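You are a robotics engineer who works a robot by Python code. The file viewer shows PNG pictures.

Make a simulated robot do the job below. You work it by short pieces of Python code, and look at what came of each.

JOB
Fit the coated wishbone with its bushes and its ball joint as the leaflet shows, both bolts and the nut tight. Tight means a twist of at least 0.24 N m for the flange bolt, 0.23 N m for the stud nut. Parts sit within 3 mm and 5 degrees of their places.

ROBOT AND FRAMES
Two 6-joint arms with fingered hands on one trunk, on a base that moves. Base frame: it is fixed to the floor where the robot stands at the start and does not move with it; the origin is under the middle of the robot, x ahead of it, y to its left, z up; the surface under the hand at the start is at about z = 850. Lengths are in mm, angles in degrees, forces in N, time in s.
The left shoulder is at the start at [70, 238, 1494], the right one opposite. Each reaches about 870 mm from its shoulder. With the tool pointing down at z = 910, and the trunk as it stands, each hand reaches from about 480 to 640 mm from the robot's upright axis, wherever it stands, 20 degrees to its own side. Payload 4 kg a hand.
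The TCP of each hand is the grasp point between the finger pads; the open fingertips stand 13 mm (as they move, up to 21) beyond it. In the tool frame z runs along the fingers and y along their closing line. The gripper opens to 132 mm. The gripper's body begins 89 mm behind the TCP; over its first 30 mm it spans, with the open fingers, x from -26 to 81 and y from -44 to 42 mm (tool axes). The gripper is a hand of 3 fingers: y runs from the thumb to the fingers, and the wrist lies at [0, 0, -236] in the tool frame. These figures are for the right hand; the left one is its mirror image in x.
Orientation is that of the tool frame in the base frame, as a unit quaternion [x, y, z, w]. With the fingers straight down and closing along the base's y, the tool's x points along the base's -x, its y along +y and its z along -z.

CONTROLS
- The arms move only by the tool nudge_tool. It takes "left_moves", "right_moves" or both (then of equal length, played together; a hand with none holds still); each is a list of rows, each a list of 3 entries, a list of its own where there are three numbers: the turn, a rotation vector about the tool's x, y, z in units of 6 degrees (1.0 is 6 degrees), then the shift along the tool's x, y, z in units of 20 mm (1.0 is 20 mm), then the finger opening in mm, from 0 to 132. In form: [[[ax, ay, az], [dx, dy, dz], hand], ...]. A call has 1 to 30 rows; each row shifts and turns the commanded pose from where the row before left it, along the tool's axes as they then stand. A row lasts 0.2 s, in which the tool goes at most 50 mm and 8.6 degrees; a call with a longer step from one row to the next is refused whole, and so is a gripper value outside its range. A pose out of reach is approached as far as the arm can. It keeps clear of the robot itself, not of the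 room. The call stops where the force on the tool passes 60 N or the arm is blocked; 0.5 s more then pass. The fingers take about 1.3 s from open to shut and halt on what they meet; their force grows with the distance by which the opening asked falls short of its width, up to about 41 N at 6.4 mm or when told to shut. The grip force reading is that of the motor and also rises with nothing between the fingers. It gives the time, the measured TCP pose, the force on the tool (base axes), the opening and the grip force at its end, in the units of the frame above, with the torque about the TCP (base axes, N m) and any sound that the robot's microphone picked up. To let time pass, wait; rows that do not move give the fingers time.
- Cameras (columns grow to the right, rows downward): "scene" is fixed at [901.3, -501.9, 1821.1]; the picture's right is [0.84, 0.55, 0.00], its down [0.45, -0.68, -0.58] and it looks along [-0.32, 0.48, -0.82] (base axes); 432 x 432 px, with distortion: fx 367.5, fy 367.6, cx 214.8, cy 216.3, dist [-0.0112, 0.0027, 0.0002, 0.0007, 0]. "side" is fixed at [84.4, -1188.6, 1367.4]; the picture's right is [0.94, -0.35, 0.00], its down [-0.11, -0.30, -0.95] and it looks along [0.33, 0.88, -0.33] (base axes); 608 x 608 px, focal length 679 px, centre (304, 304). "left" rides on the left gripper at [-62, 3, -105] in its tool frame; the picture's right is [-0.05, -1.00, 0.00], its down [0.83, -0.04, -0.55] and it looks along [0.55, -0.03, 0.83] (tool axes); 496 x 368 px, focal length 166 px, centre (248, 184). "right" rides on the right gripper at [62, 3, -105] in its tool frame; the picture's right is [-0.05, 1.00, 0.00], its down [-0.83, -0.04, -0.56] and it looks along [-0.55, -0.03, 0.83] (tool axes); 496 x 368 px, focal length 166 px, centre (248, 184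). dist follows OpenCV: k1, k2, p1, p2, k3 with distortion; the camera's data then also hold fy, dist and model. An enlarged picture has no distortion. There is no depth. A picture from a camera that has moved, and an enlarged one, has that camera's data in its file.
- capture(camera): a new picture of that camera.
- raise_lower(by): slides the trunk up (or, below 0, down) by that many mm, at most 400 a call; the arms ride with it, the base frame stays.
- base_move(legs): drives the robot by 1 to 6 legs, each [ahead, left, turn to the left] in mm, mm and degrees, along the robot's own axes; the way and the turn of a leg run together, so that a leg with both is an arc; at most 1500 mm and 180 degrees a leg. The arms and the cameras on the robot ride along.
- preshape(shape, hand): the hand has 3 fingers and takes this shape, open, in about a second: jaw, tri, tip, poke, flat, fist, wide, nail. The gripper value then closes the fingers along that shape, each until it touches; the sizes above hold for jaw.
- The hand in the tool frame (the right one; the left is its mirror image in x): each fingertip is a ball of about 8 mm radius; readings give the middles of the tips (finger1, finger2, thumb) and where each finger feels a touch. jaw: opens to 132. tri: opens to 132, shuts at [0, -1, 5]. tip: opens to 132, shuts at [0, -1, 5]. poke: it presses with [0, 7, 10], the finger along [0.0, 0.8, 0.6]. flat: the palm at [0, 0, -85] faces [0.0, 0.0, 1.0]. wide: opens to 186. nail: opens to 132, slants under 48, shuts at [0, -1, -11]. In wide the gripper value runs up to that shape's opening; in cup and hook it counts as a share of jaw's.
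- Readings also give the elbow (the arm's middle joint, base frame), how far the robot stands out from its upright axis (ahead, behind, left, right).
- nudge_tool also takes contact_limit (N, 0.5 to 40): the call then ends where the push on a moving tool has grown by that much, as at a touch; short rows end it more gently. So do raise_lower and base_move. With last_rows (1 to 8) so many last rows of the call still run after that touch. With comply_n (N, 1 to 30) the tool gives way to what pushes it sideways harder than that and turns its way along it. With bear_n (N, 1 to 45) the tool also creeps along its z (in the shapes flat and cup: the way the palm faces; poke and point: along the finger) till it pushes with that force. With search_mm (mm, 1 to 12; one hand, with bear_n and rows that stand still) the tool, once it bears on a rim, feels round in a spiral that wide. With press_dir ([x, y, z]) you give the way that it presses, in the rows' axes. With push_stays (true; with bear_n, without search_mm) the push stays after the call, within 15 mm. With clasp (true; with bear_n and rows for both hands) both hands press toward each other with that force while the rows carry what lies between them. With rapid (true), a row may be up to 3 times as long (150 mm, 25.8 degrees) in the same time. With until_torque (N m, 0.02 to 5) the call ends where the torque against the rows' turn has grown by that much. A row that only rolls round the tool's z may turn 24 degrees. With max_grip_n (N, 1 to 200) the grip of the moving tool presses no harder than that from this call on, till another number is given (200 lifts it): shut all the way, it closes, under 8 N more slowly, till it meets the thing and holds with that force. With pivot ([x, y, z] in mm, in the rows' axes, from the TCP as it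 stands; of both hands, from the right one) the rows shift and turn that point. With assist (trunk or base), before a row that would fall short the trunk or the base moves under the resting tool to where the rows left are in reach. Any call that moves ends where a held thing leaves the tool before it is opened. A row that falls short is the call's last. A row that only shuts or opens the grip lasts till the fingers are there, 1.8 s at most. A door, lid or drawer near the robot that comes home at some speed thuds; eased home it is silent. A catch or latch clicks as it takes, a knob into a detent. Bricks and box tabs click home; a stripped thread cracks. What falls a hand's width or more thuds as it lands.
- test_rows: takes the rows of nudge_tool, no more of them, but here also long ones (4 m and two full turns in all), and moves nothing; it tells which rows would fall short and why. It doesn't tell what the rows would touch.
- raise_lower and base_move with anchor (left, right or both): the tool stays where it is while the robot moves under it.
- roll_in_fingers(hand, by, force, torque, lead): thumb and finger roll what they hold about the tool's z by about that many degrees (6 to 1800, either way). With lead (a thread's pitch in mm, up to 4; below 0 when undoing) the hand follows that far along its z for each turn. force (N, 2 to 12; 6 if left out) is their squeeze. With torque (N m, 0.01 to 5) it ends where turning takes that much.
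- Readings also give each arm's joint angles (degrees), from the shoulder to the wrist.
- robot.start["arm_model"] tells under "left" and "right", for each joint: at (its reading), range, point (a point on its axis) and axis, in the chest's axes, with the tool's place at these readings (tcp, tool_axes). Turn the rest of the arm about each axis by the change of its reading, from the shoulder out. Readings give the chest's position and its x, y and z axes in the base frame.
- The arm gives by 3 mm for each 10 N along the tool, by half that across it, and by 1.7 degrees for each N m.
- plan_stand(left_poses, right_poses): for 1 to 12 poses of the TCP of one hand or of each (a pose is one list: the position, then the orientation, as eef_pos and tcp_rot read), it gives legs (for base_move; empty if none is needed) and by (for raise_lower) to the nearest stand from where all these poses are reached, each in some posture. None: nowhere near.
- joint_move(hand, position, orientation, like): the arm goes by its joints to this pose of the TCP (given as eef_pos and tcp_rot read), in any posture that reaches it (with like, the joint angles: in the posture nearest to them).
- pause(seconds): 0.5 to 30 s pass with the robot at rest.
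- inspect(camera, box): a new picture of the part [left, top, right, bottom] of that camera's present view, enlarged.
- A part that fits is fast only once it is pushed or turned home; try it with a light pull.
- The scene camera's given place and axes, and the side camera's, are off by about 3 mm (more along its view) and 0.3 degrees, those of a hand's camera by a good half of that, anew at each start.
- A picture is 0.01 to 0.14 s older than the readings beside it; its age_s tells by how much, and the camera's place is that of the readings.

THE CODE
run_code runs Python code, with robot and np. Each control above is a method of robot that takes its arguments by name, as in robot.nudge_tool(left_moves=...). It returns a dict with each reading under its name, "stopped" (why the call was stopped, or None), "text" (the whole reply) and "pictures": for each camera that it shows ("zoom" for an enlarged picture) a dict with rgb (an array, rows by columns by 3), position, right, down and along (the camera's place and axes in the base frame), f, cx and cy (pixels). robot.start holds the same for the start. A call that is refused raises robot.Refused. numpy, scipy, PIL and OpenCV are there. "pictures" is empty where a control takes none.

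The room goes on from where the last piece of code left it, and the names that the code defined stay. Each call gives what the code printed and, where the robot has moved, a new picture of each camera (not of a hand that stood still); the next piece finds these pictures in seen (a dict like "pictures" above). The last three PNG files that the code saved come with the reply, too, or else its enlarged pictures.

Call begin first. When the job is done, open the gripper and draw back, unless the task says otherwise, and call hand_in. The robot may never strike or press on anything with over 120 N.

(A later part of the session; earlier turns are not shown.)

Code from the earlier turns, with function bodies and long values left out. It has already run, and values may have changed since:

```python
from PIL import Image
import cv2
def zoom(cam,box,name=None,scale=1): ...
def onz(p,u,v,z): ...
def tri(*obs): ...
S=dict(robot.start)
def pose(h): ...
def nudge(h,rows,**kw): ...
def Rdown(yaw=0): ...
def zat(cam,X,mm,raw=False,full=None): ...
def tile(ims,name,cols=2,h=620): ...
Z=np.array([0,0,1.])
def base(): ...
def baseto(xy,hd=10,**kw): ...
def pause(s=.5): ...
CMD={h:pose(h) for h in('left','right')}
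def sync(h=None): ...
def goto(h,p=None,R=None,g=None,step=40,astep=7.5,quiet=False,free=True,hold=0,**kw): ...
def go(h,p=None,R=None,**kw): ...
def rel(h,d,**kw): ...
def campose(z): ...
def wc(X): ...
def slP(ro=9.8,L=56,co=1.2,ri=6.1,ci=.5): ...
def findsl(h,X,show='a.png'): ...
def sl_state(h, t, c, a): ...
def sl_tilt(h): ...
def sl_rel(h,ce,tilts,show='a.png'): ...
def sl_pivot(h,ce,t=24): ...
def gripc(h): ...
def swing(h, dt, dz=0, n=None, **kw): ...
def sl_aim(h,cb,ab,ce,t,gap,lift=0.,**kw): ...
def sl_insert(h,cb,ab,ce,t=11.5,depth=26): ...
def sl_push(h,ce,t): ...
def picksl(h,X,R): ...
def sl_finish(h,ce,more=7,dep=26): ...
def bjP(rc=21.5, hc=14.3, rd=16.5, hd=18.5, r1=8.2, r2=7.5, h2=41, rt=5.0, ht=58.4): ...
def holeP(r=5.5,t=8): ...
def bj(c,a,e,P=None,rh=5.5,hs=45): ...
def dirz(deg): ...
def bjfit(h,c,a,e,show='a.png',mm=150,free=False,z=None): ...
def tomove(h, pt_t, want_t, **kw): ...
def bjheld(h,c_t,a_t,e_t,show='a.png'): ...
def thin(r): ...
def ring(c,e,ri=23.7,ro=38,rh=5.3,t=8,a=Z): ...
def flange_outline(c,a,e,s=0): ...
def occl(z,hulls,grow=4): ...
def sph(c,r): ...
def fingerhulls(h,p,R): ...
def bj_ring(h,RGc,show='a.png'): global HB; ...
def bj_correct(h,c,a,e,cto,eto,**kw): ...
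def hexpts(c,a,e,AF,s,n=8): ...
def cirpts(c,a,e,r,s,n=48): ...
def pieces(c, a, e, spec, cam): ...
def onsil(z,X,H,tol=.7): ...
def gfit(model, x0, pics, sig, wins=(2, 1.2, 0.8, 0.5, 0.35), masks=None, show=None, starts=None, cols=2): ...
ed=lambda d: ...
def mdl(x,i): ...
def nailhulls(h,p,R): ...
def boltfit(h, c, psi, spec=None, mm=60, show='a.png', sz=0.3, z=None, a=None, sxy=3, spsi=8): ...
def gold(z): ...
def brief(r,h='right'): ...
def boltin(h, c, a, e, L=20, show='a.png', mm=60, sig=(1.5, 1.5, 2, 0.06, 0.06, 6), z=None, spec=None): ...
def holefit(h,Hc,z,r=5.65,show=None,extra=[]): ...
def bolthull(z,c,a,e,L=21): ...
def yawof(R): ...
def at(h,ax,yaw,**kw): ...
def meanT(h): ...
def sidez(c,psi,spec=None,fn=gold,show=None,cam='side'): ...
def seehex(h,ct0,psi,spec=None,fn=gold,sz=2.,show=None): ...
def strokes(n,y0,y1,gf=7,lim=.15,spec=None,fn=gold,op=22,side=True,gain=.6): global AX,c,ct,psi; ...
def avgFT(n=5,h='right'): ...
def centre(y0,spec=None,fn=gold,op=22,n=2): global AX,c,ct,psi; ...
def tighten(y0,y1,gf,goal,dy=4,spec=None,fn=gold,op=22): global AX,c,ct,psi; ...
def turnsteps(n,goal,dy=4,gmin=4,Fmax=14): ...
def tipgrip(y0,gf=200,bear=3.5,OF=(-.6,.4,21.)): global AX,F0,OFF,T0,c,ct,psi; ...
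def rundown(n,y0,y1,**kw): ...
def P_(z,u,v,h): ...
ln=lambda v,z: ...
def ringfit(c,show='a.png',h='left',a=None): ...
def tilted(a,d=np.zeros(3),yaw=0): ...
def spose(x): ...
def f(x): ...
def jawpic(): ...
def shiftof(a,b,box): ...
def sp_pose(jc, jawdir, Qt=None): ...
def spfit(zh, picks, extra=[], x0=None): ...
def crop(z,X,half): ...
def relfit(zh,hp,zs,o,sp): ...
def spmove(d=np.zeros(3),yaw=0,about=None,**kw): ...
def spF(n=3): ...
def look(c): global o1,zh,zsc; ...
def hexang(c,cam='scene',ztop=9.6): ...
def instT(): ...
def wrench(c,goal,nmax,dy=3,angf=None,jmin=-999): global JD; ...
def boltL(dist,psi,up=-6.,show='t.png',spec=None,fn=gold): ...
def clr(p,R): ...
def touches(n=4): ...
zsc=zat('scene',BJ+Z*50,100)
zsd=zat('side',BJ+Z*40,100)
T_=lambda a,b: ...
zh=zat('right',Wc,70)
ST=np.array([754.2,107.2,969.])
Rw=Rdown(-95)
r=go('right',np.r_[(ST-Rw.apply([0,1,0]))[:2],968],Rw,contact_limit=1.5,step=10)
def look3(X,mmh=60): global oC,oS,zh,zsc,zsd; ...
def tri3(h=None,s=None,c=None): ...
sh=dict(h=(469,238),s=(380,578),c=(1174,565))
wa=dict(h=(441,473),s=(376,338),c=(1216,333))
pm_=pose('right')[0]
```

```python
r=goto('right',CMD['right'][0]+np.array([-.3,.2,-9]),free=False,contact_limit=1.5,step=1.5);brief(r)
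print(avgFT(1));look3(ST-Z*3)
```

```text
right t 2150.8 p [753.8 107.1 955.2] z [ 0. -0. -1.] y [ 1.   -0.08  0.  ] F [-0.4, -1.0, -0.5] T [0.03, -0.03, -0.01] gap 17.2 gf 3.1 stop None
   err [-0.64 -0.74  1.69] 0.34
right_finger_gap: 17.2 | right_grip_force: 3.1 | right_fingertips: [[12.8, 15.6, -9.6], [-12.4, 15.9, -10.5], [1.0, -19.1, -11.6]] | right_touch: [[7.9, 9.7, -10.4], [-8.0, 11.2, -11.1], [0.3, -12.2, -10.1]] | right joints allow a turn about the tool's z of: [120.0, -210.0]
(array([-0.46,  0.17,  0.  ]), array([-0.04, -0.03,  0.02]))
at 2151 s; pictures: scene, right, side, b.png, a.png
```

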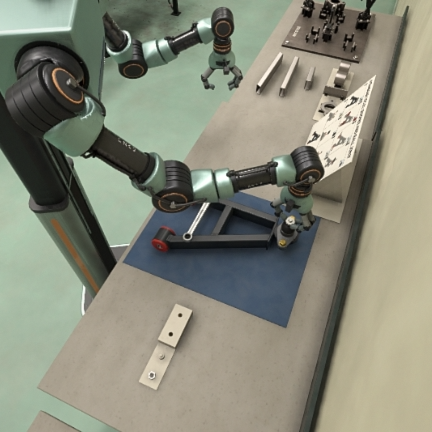

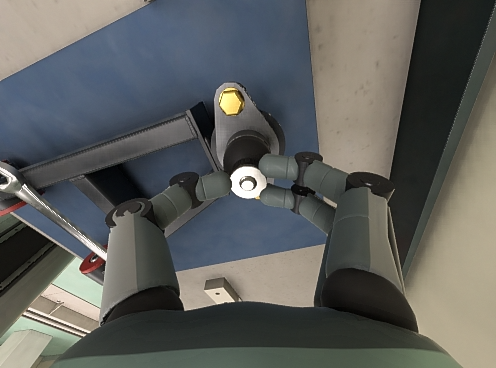

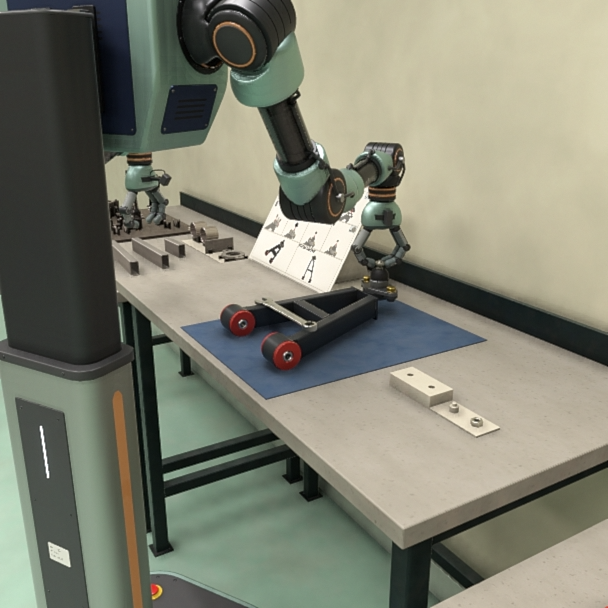

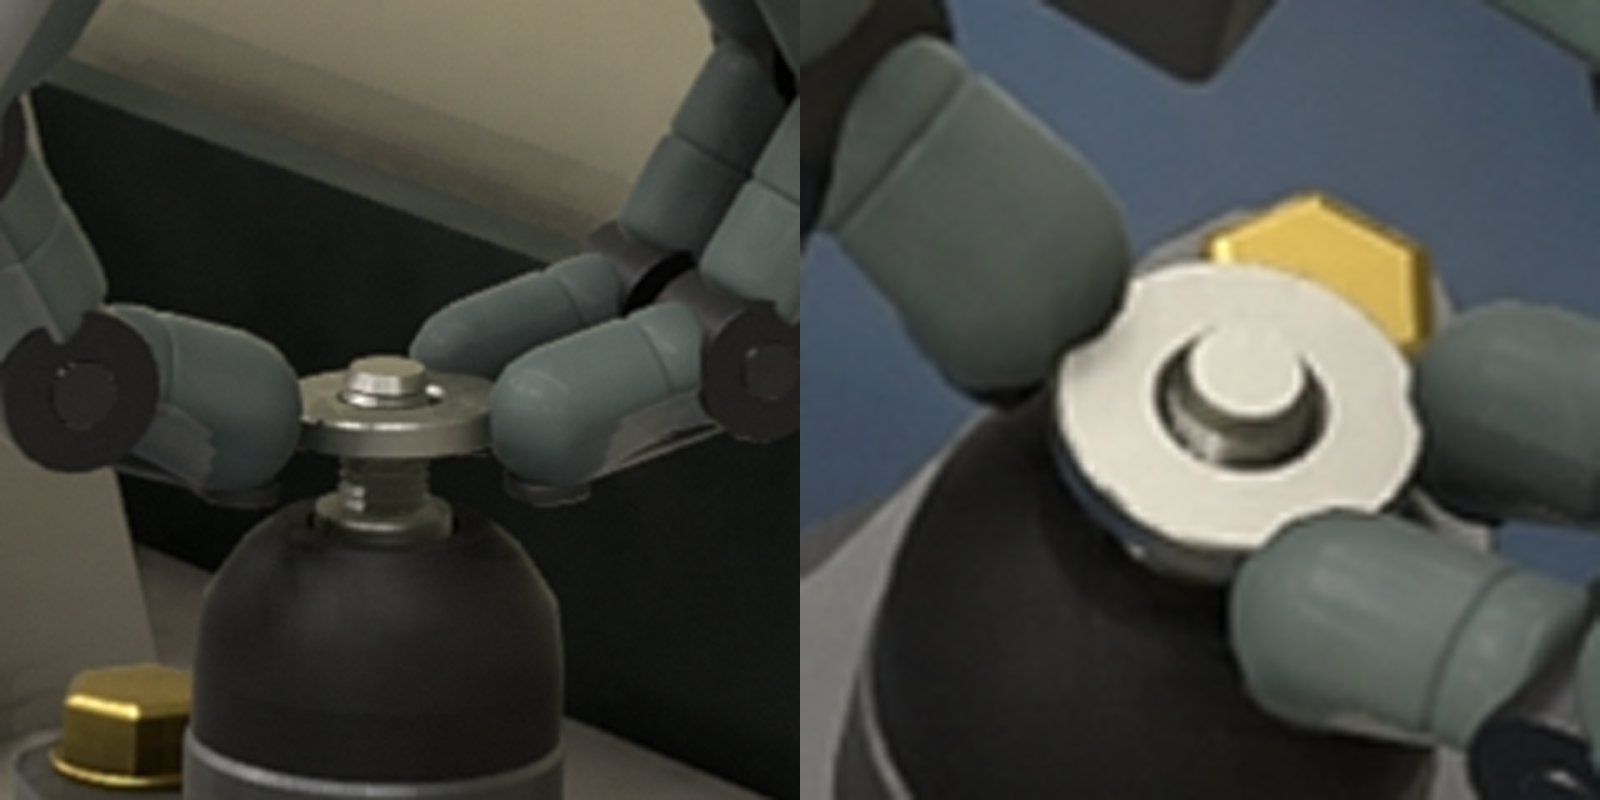

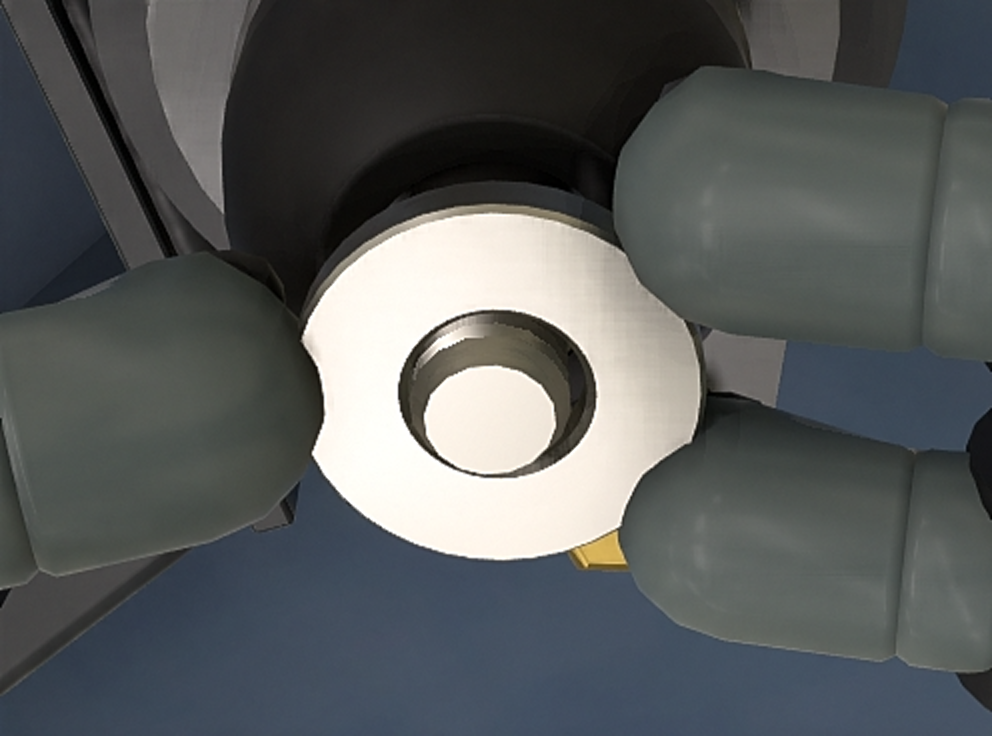

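```python
goto('right',CMD['right'][0]+np.array([-.5,.1,-3]),free=False,quiet=True,contact_limit=1.5,step=1.5)
for i in range(8):
    r=goto('right',CMD['right'][0]-Z*1.,quiet=True,free=False)
    F,T=avgFT(1);print(pose('right')[0],F.round(2),S.get('right_touch'),r.get('heard'))
    if F[2]>1.5: break
look3(ST-Z*8)
```

```text
[753.  108.4 949.1] [-0.41 -0.11  0.19] [[8.4, 9.8, -9.6], [-7.7, 10.7, -10.7], [0.0, -11.3, -11.3]] None
[752.9 107.6 947.9] [ 0.13  0.01 -0.28] [[8.2, 10.2, -11.1], [-8.4, 10.8, -10.9], [0.6, -12.2, -10.3]] None
[754.7 107.1 947.7] [ 0.3  -0.65  0.15] [[8.1, 10.1, -9.6], [-8.2, 11.0, -8.6], [0.1, -12.0, -11.3]] None
[754.6 107.  947.6] [1.82 1.04 1.79] [[7.1, 10.0, -5.8], [-8.0, 10.4, -6.9], [-0.3, -11.7, -10.8]] None
at 2156 s; pictures: scene, right, side, b.png, a.png
```

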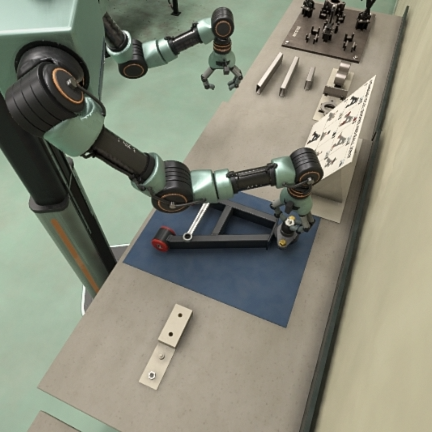

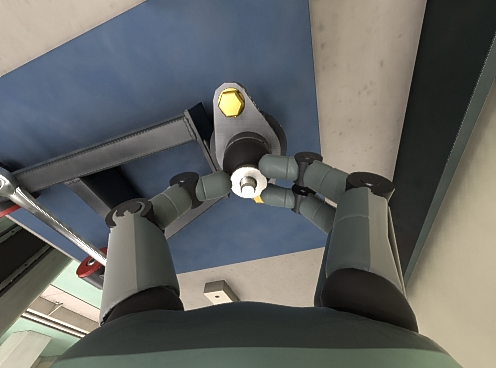

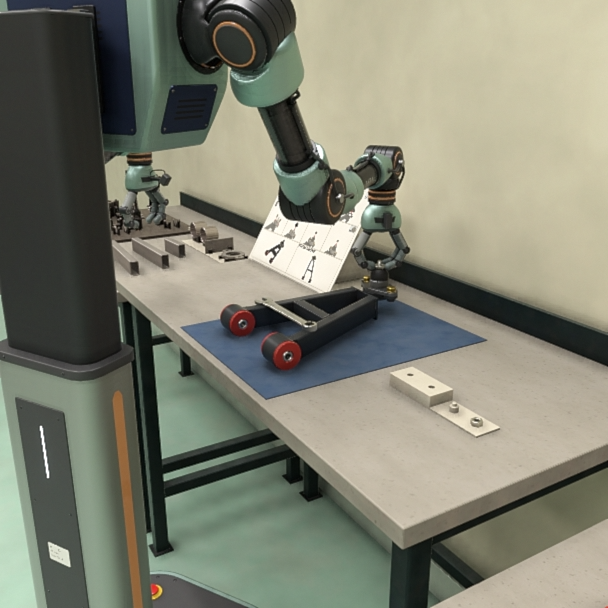

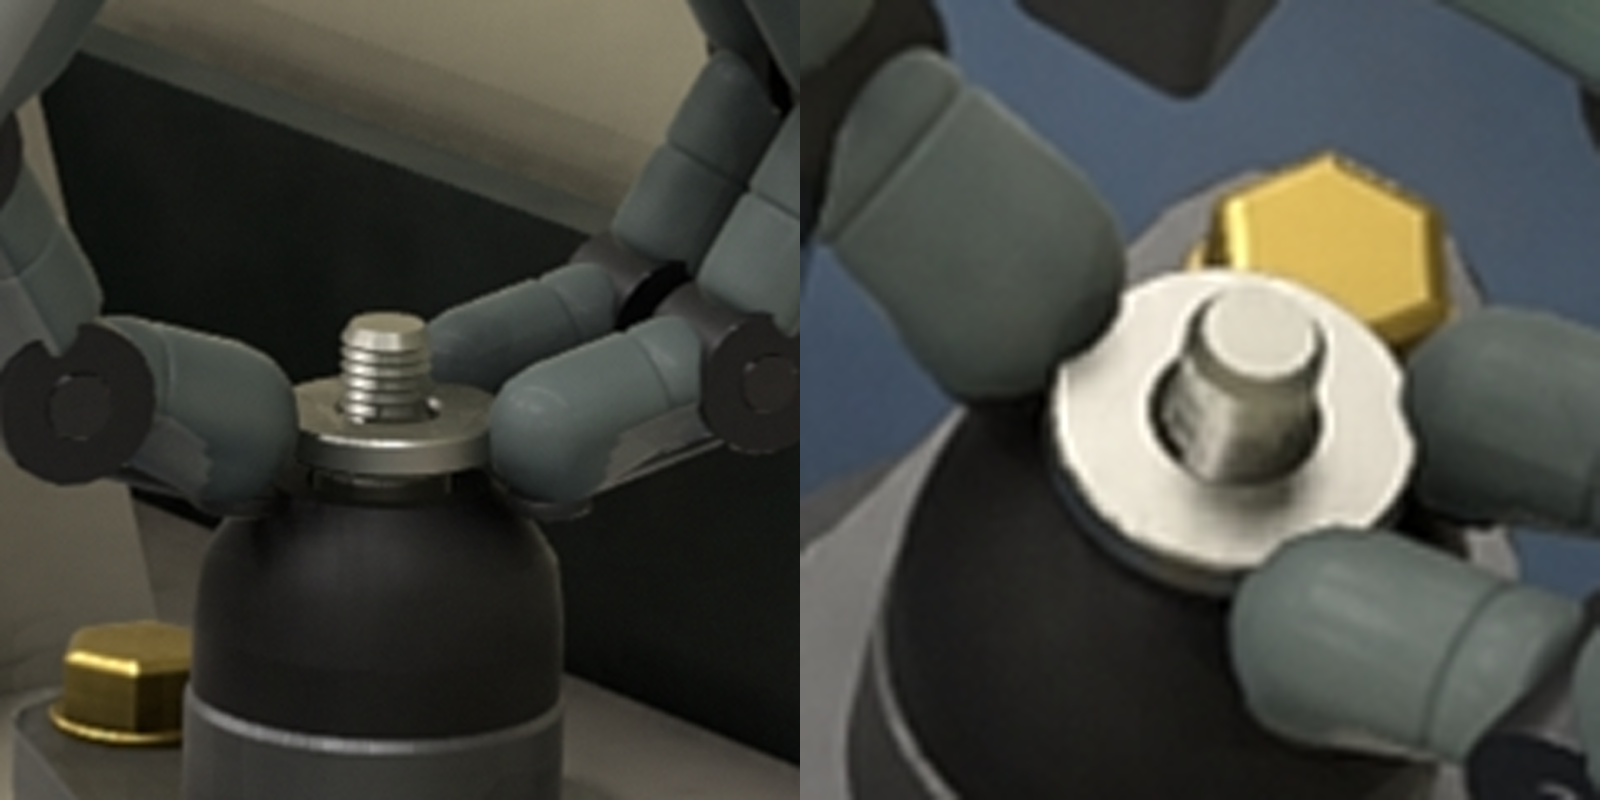

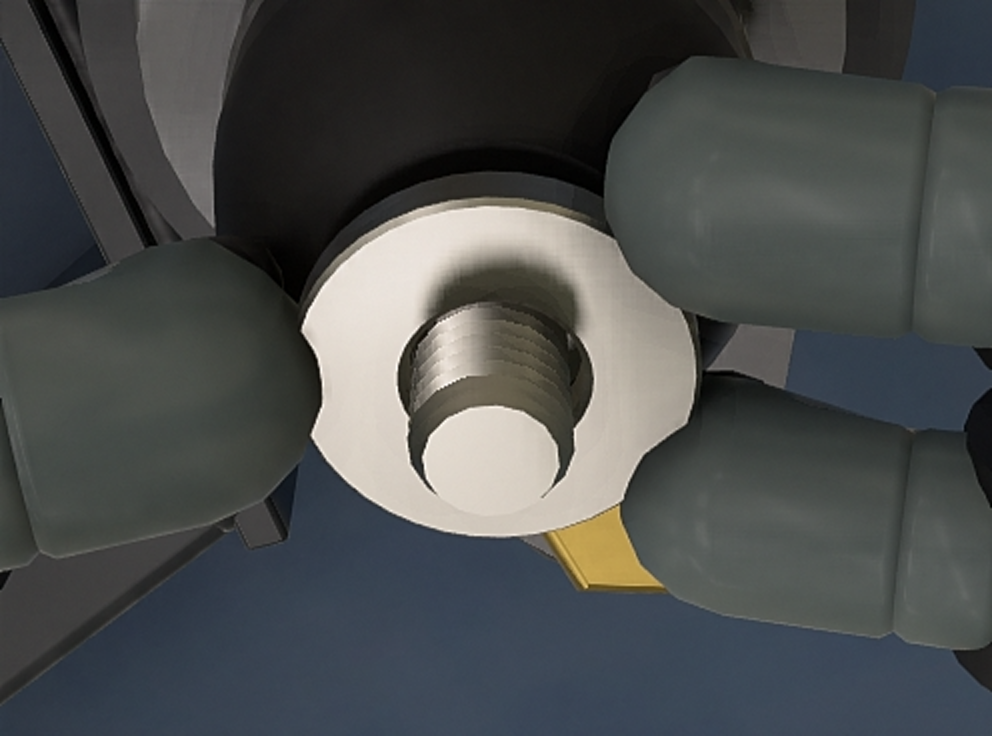

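```python
r=nudge('right',[[[0,0,0],[0,0,0],g_] for g_ in (21.,24.,28.,32.,34.,34.)]);print(r.get('heard'))
r=rel('right',[0,0,28],contact_limit=2,step=8,quiet=True);brief(r)
look3(ST-Z*8)
```

```text
None
right_finger_gap: 32.2 | right_grip_force: 0.0 | right_fingertips: [[11.3, 24.9, -10.8], [-12.1, 25.9, -9.8], [0.3, -25.9, -12.7]] | right joints allow a turn about the tool's z of: [120.0, -210.0]
at 2160 s; pictures: scene, right, side, b.png, a.png
```

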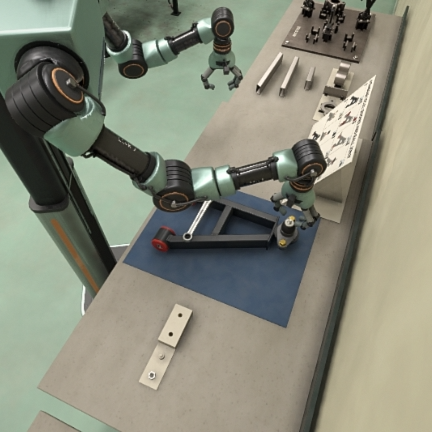

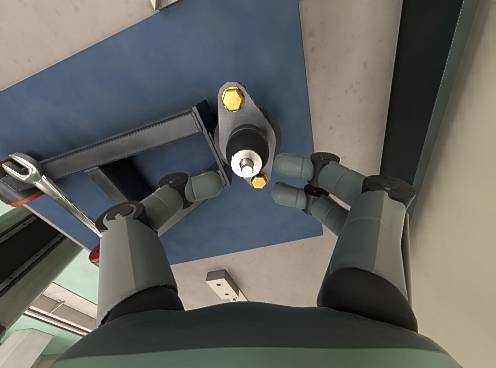

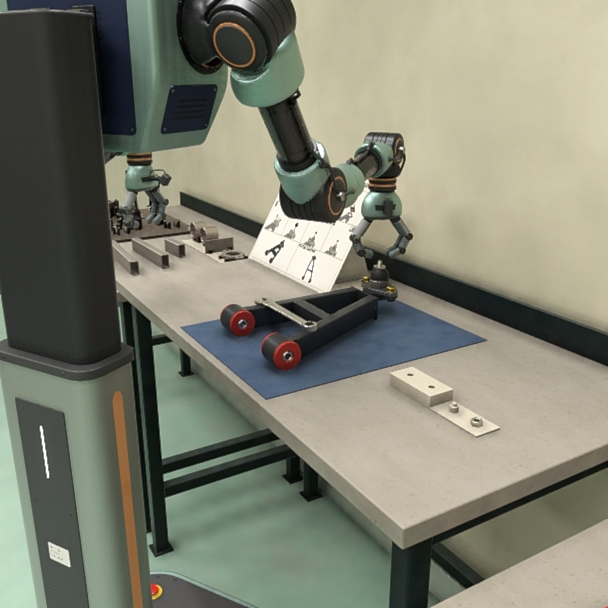

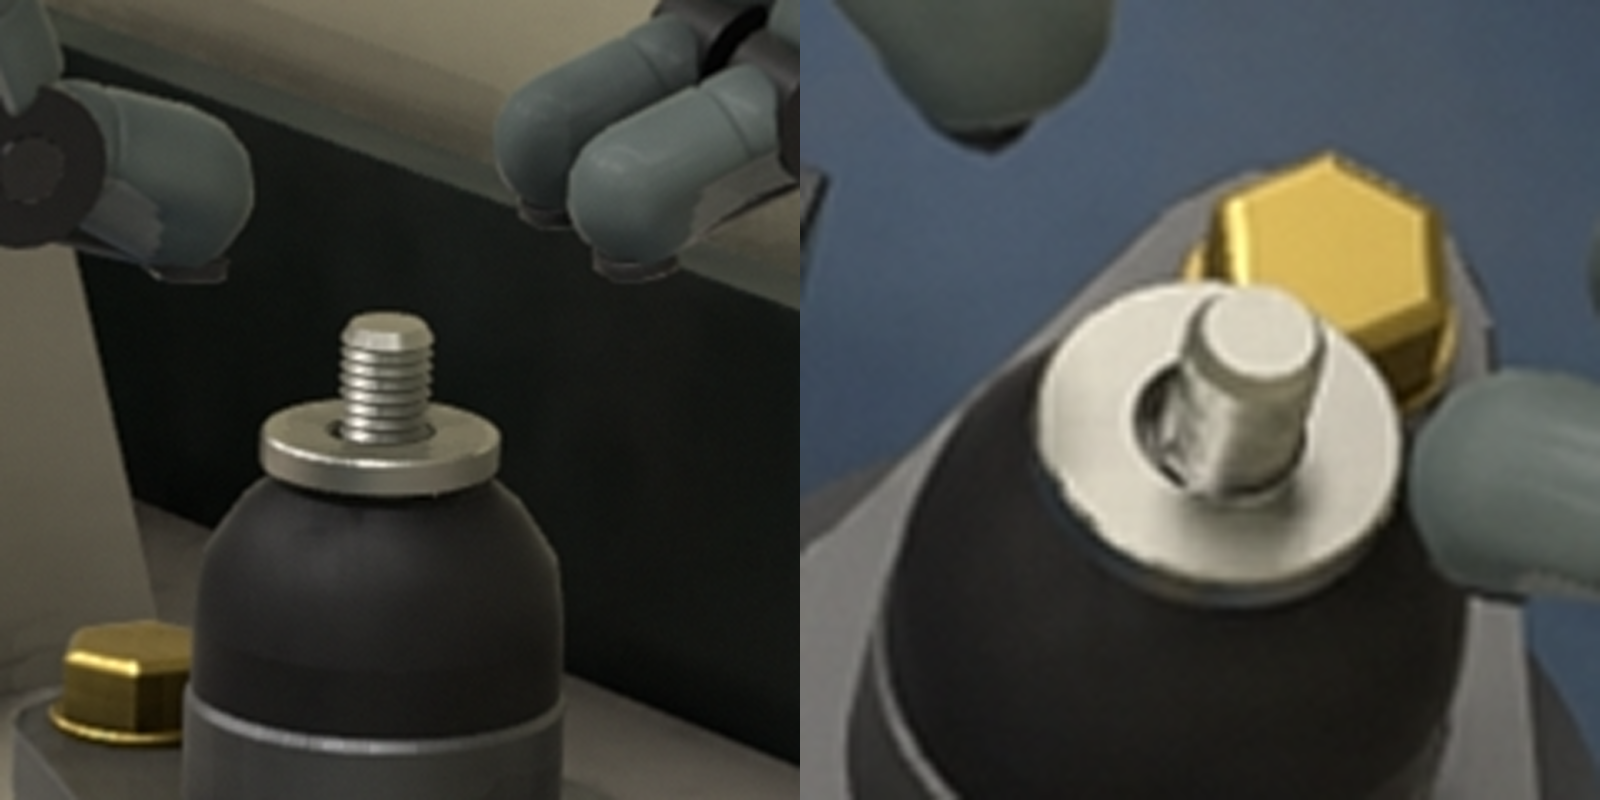

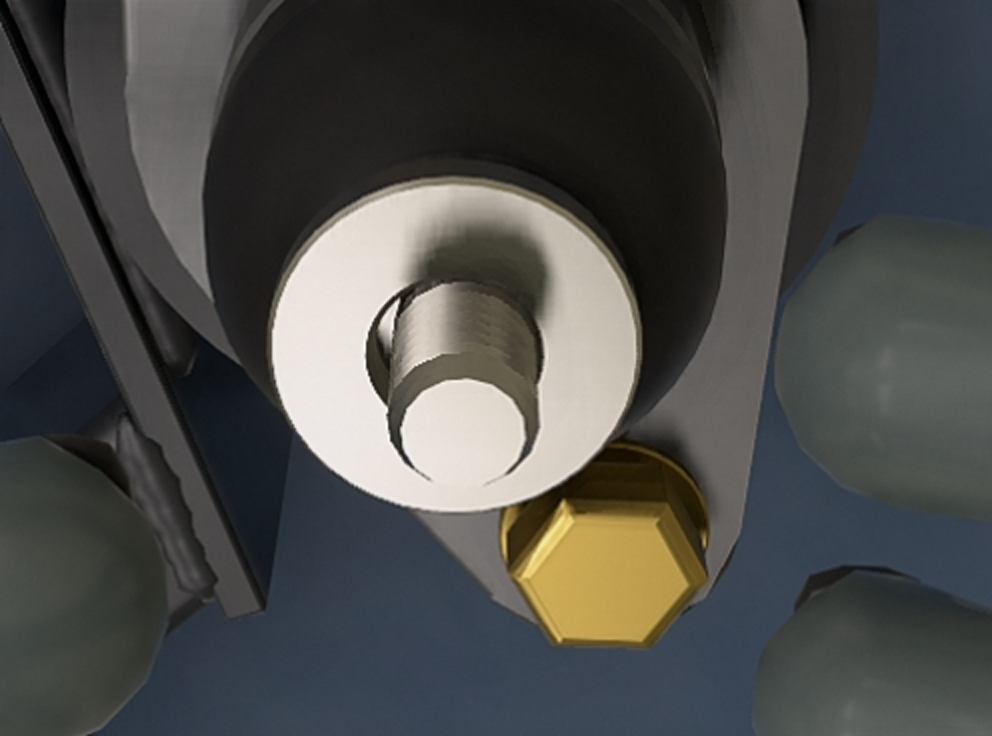

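```python
print('stud top',tri3(h=(464,432),s=(387,323),c=(1258,333)),'washer top',tri3(h=(455,345),s=(381,431),c=(1219,430)))
rel('right',[0,0,20],quiet=True)
go('right',[724,-104,994],Rdown(-52),quiet=True,g=27.)
baseto(base()[0],12);pause();sync()
Nt=np.array([658.3,-418.2,861.7])
go('right',np.r_[Nt[:2],930],Rdown(-80),quiet=True)
r=go('right',np.r_[Nt[:2],870],Rdown(-80),contact_limit=2,step=15)
zh=zat('right',Nt,60)
NUT=[('h',17.,0,8.4)]
tile([zh['rgb'],zat('side',Nt,80)['rgb']],'t.png',h=736)
```

```text
stud top [754.11 108.41 969.62] washer top [753.54 108.18 957.31]
base [164.4, -90.2, 11.9] None [165.6, -89.1, 1425.2]
right t 2168.8 p [ 658.2 -418.3  869.5] z [-0. -0. -1.] y [ 0.98  0.17 -0.  ] F [-0.1, -1.4, -0.1] T [-0.01, -0.01, -0.06] gap 26.9 gf 0.1 stop None
   err [-0.1 -0.1 -0.5] 0.16
at 2169 s; pictures: scene, right, left, side, t.png
```

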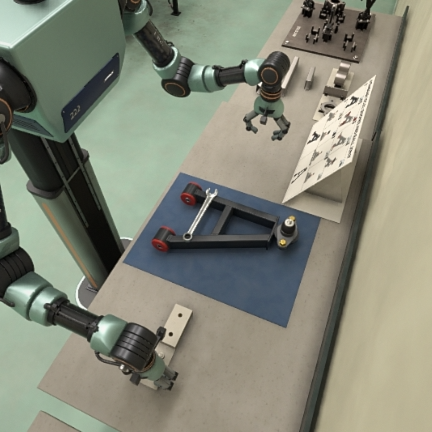

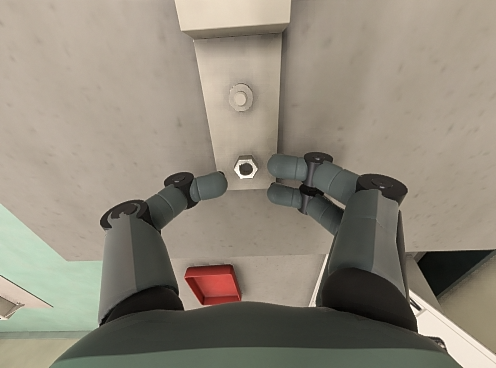

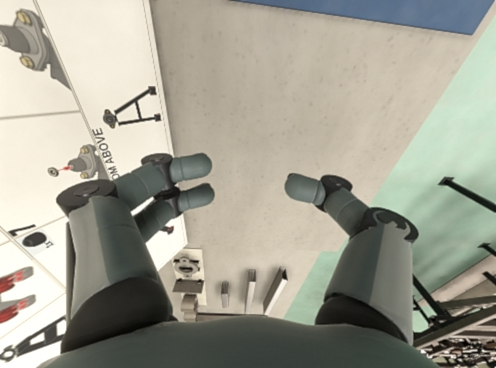

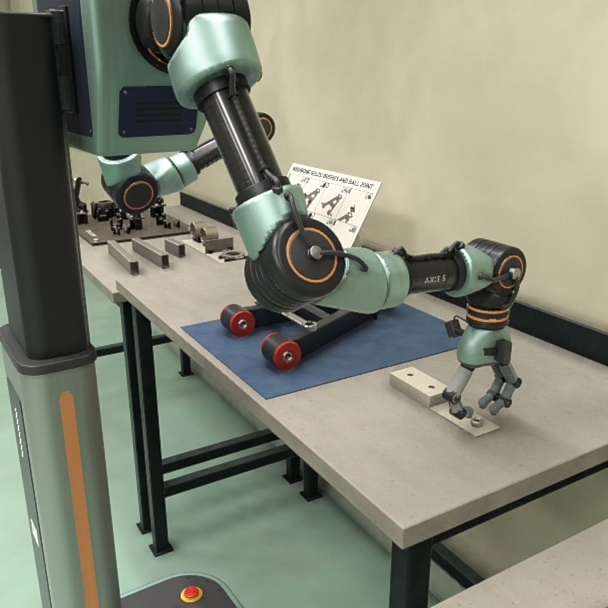

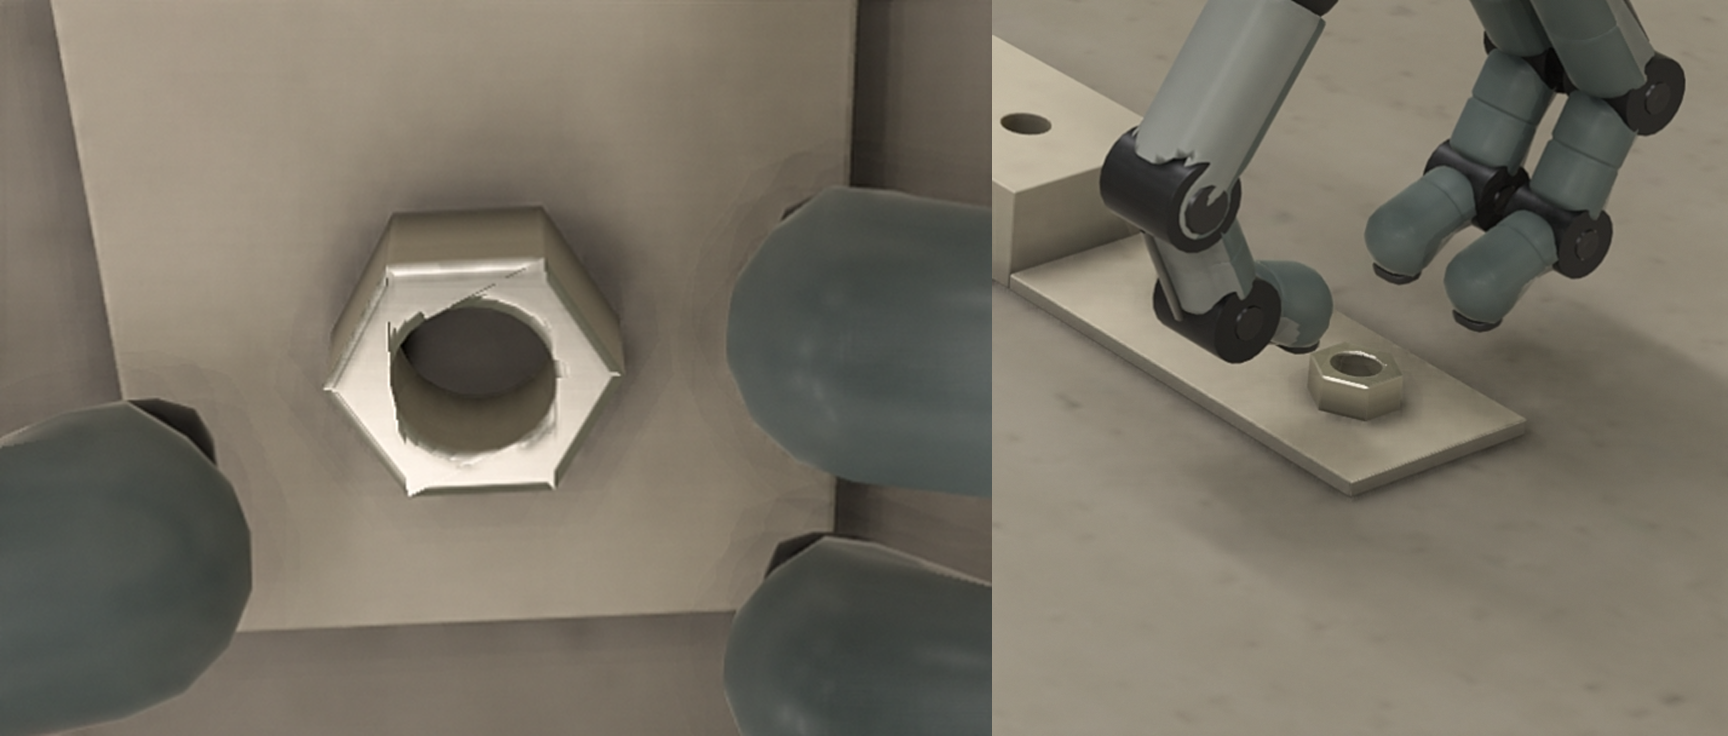

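```python
Cn=np.array([onz(zh,u/2,v/2,861.0) for u,v in [(324,388),(386,266),(546,259),(623,374),(555,489),(410,496)]])
cn=Cn.mean(0);w_=(Cn[:,0]-cn[0])+1j*(Cn[:,1]-cn[1]);ac=np.degrees(np.angle((w_**6).sum()))/6
print(cn,np.abs(w_).round(2),'corner dir',ac)
psiN=(ac+30)%60
yawN=psiN-90-((psiN-90+140)//60)*60;print(psiN,yawN)
Rn=Rdown(yawN);pn=cn-Rn.apply([0.1,1.2,0])
go('right',np.r_[pn[:2],870],Rn,quiet=True)
r=go('right',np.r_[pn[:2],852.5],Rn,contact_limit=1.5,step=4);brief(r)
zh=zat('right',cn,60)
tile([zh['rgb'],zat('side',Nt,80)['rgb']],'t.png',h=736)
```

```text
[ 658.08 -419.17  861.  ] [9.86 9.95 9.91 9.75 9.9  9.89] corner dir 10.389362478576643
40.38936247857664 -109.61063752142336
right t 2171.4 p [ 657.1 -420.3  852.6] z [-0.  0. -1.] y [ 0.94 -0.34 -0.  ] F [0.3, 0.5, -0.4] T [0.02, 0.01, -0.03] gap 26.9 gf 0.0 stop None
   err [ 0.19 -1.44  0.1 ] 0.12
right_finger_gap: 26.9 | right_grip_force: 0.0 | right_fingertips: [[11.5, 21.2, -11.1], [-12.3, 20.9, -10.0], [0.0, -21.1, -12.2]] | right joints allow a turn about the tool's z of: [140.0, -200.0]
at 2171 s; pictures: scene, right, side, t.png
```

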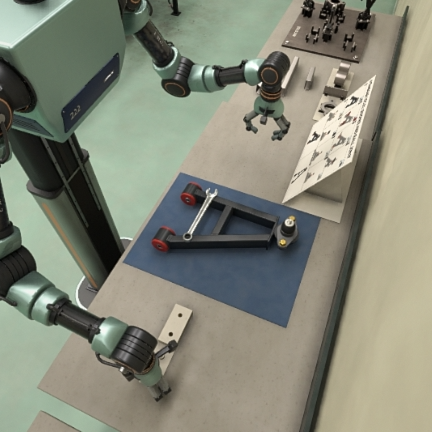

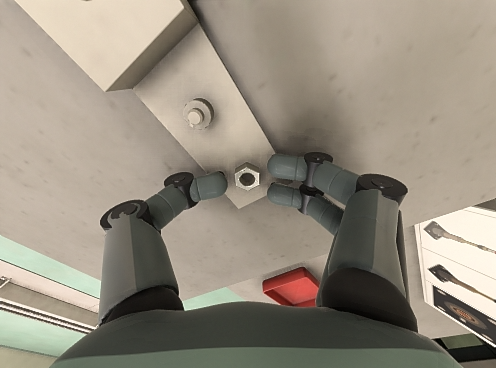

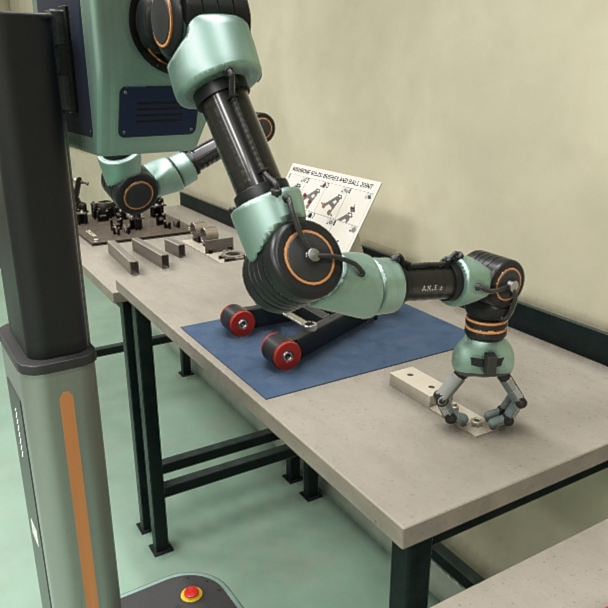

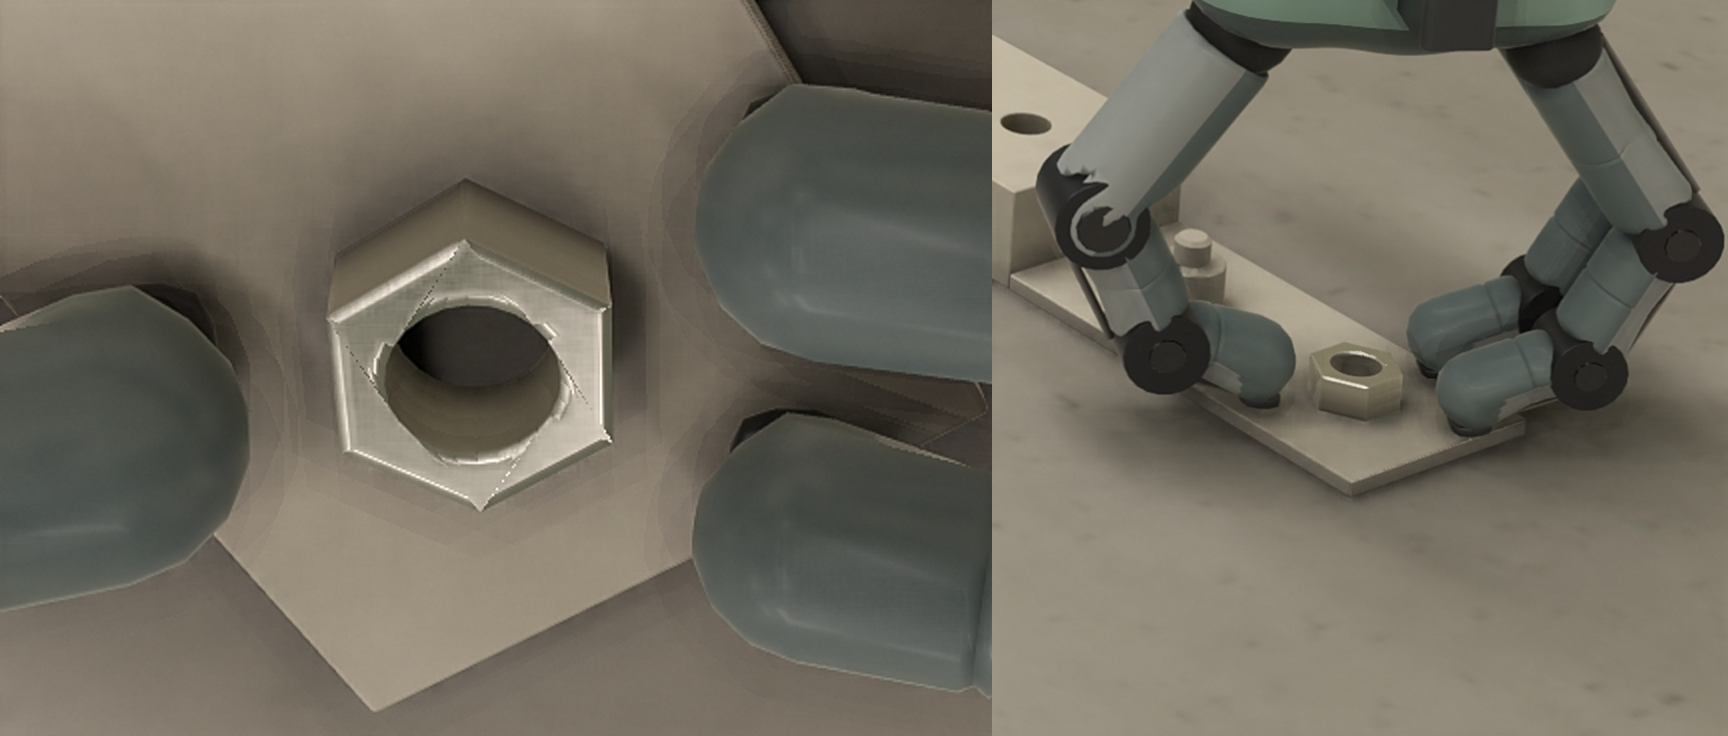

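```python
p,R=campose(zh)
Cn=np.array([onz(zh,u/2,v/2,861.0) for u,v in [(464,241),(609,307),(610,440),(481,510),(345,452),(329,320)]])
ctn=R.inv().apply(Cn.mean(0)-p);print(ctn,np.linalg.norm(Cn-Cn.mean(0),axis=1).round(2))
tomove('right',ctn*[1,1,0],[0.1,1.2,0])
r=nudge('right',[[[0,0,0],[0,0,0],27.]]*8,bear_n=3,push_stays=True);brief(r);print(pose('right')[0])
r=nudge('right',[[[0,0,0],[0,0,0],0.]]*4,bear_n=3,max_grip_n=4,push_stays=True);brief(r);print(pose('right')[0])
sync('right')
zh=zat('right',cn,60)
tile([zh['rgb'],zat('side',Nt,80)['rgb']],'t.png',h=736)
```

```text
[ 1.25  0.27 -8.43] [9.75 9.72 9.63 9.8  9.64 9.7 ]
right_mean force: [0.46, -0.38, 2.29] | right_still pressing with: 3 | right_finger_gap: 27.2 | right_grip_force: 0.1 | right_fingertips: [[11.5, 21.2, -11.1], [-11.9, 22.6, -11.9], [0.2, -23.2, -11.8]] | right_touch: [[11.3, 17.2, -2.2], [-12.2, 18.2, -2.8], [0.2, -23.3, -3.1]] | right joints allow a turn about the tool's z of: [140.0, -200.0]
[ 655.6 -418.3  850.5]
right_mean force: [0.16, -0.2, 2.89] | right_still pressing with: 3 | right_finger_gap: 10.8 | right_grip_force: 4.3 | right_fingertips: [[11.7, 11.2, -10.2], [-12.5, 12.0, -10.5], [-0.2, -16.4, -11.9]] | right_touch: [[7.0, 8.7, -9.7], [-8.3, 10.1, -7.8], [0.1, -12.0, -7.3]] | right joints allow a turn about the tool's z of: [140.0, -200.0]
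[ 655.6 -418.2  850.4]
at 2175 s; pictures: scene, right, side, t.png
```

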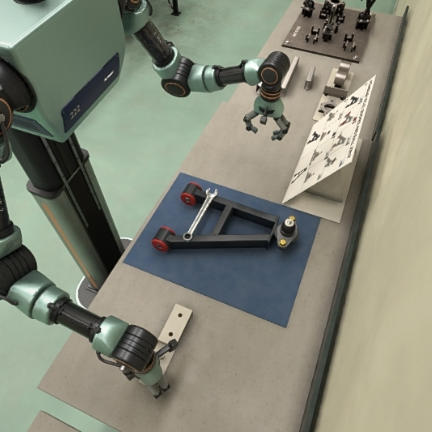

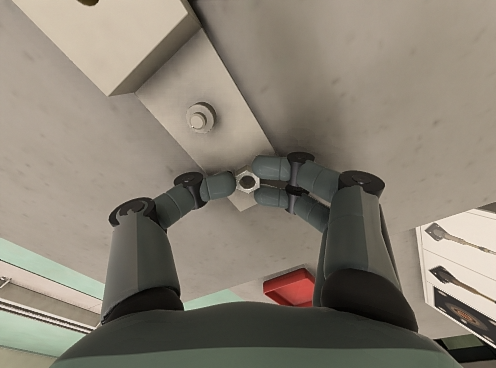

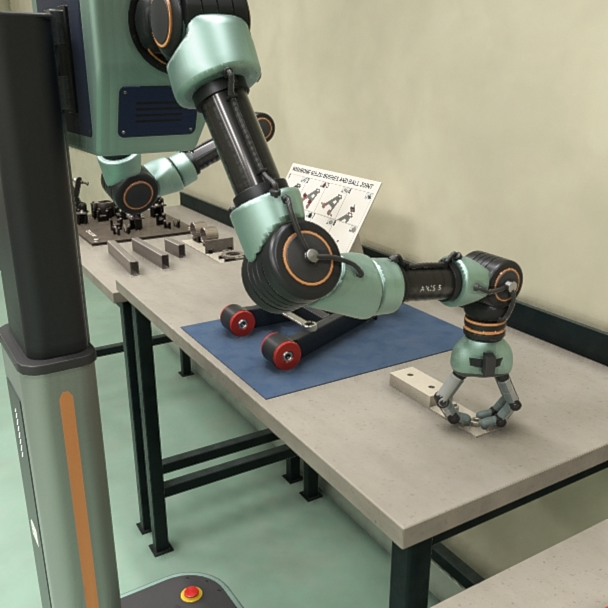

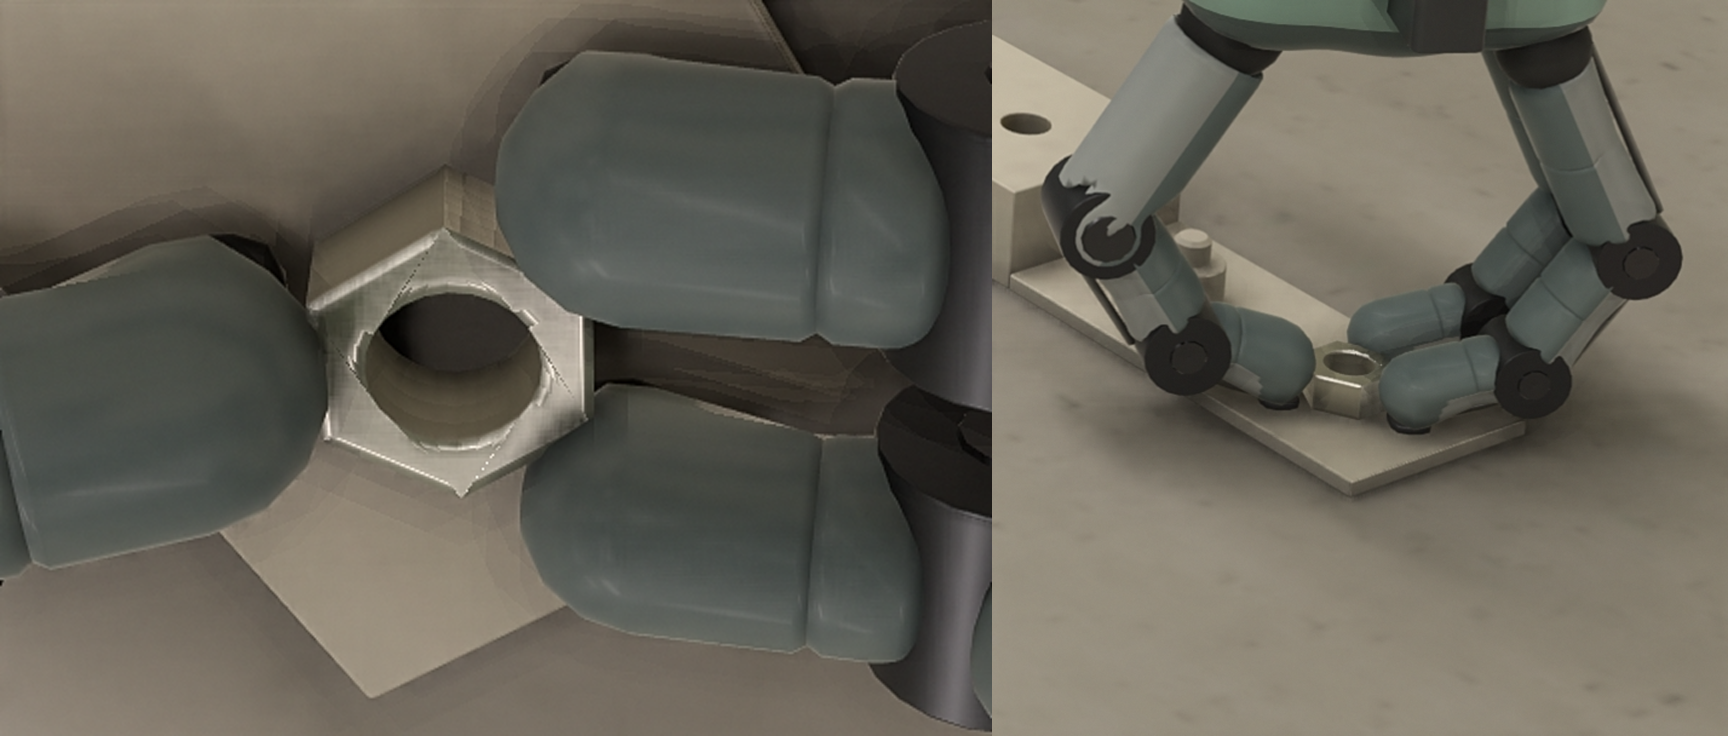

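```python
pN0=pose('right')[0]
r=goto('right',pN0+Z*6,step=3,quiet=True,free=False);brief(r)
ims=[]
for i in range(3):
    print(S['clock'],S.get('right_touch'),S['right_finger_gap']);ims.append(zoom('right',[207,150,290,212])['rgb']);ims.append(zat('side',cn,40)['rgb'][200:400,200:400]);pause(1.5)
tile(ims,'t.png',h=460)
```

```text
right_finger_gap: 8.7 | right_grip_force: 3.5 | right_fingertips: [[11.7, 11.2, -10.2], [-12.5, 12.0, -10.5], [-0.3, -14.9, -11.6]] | right_touch: [[5.5, 7.8, -8.9], [-6.1, 7.9, -8.4], [0.1, -7.9, -11.2]] | right joints allow a turn about the tool's z of: [140.0, -200.0]
2175.8 [[5.5, 7.8, -8.9], [-6.1, 7.9, -8.4], [0.1, -7.9, -11.2]] 8.7
2177.3 [[5.4, 6.5, -8.6], [-6.0, 7.3, -9.4], [-0.3, -7.8, -10.7]] 8.4
2178.8 [[5.2, 6.8, -9.4], [-6.1, 7.1, -8.7], [0.5, -7.6, -10.4]] 8.4
at 2180 s; pictures: scene, right, side, t.png
```

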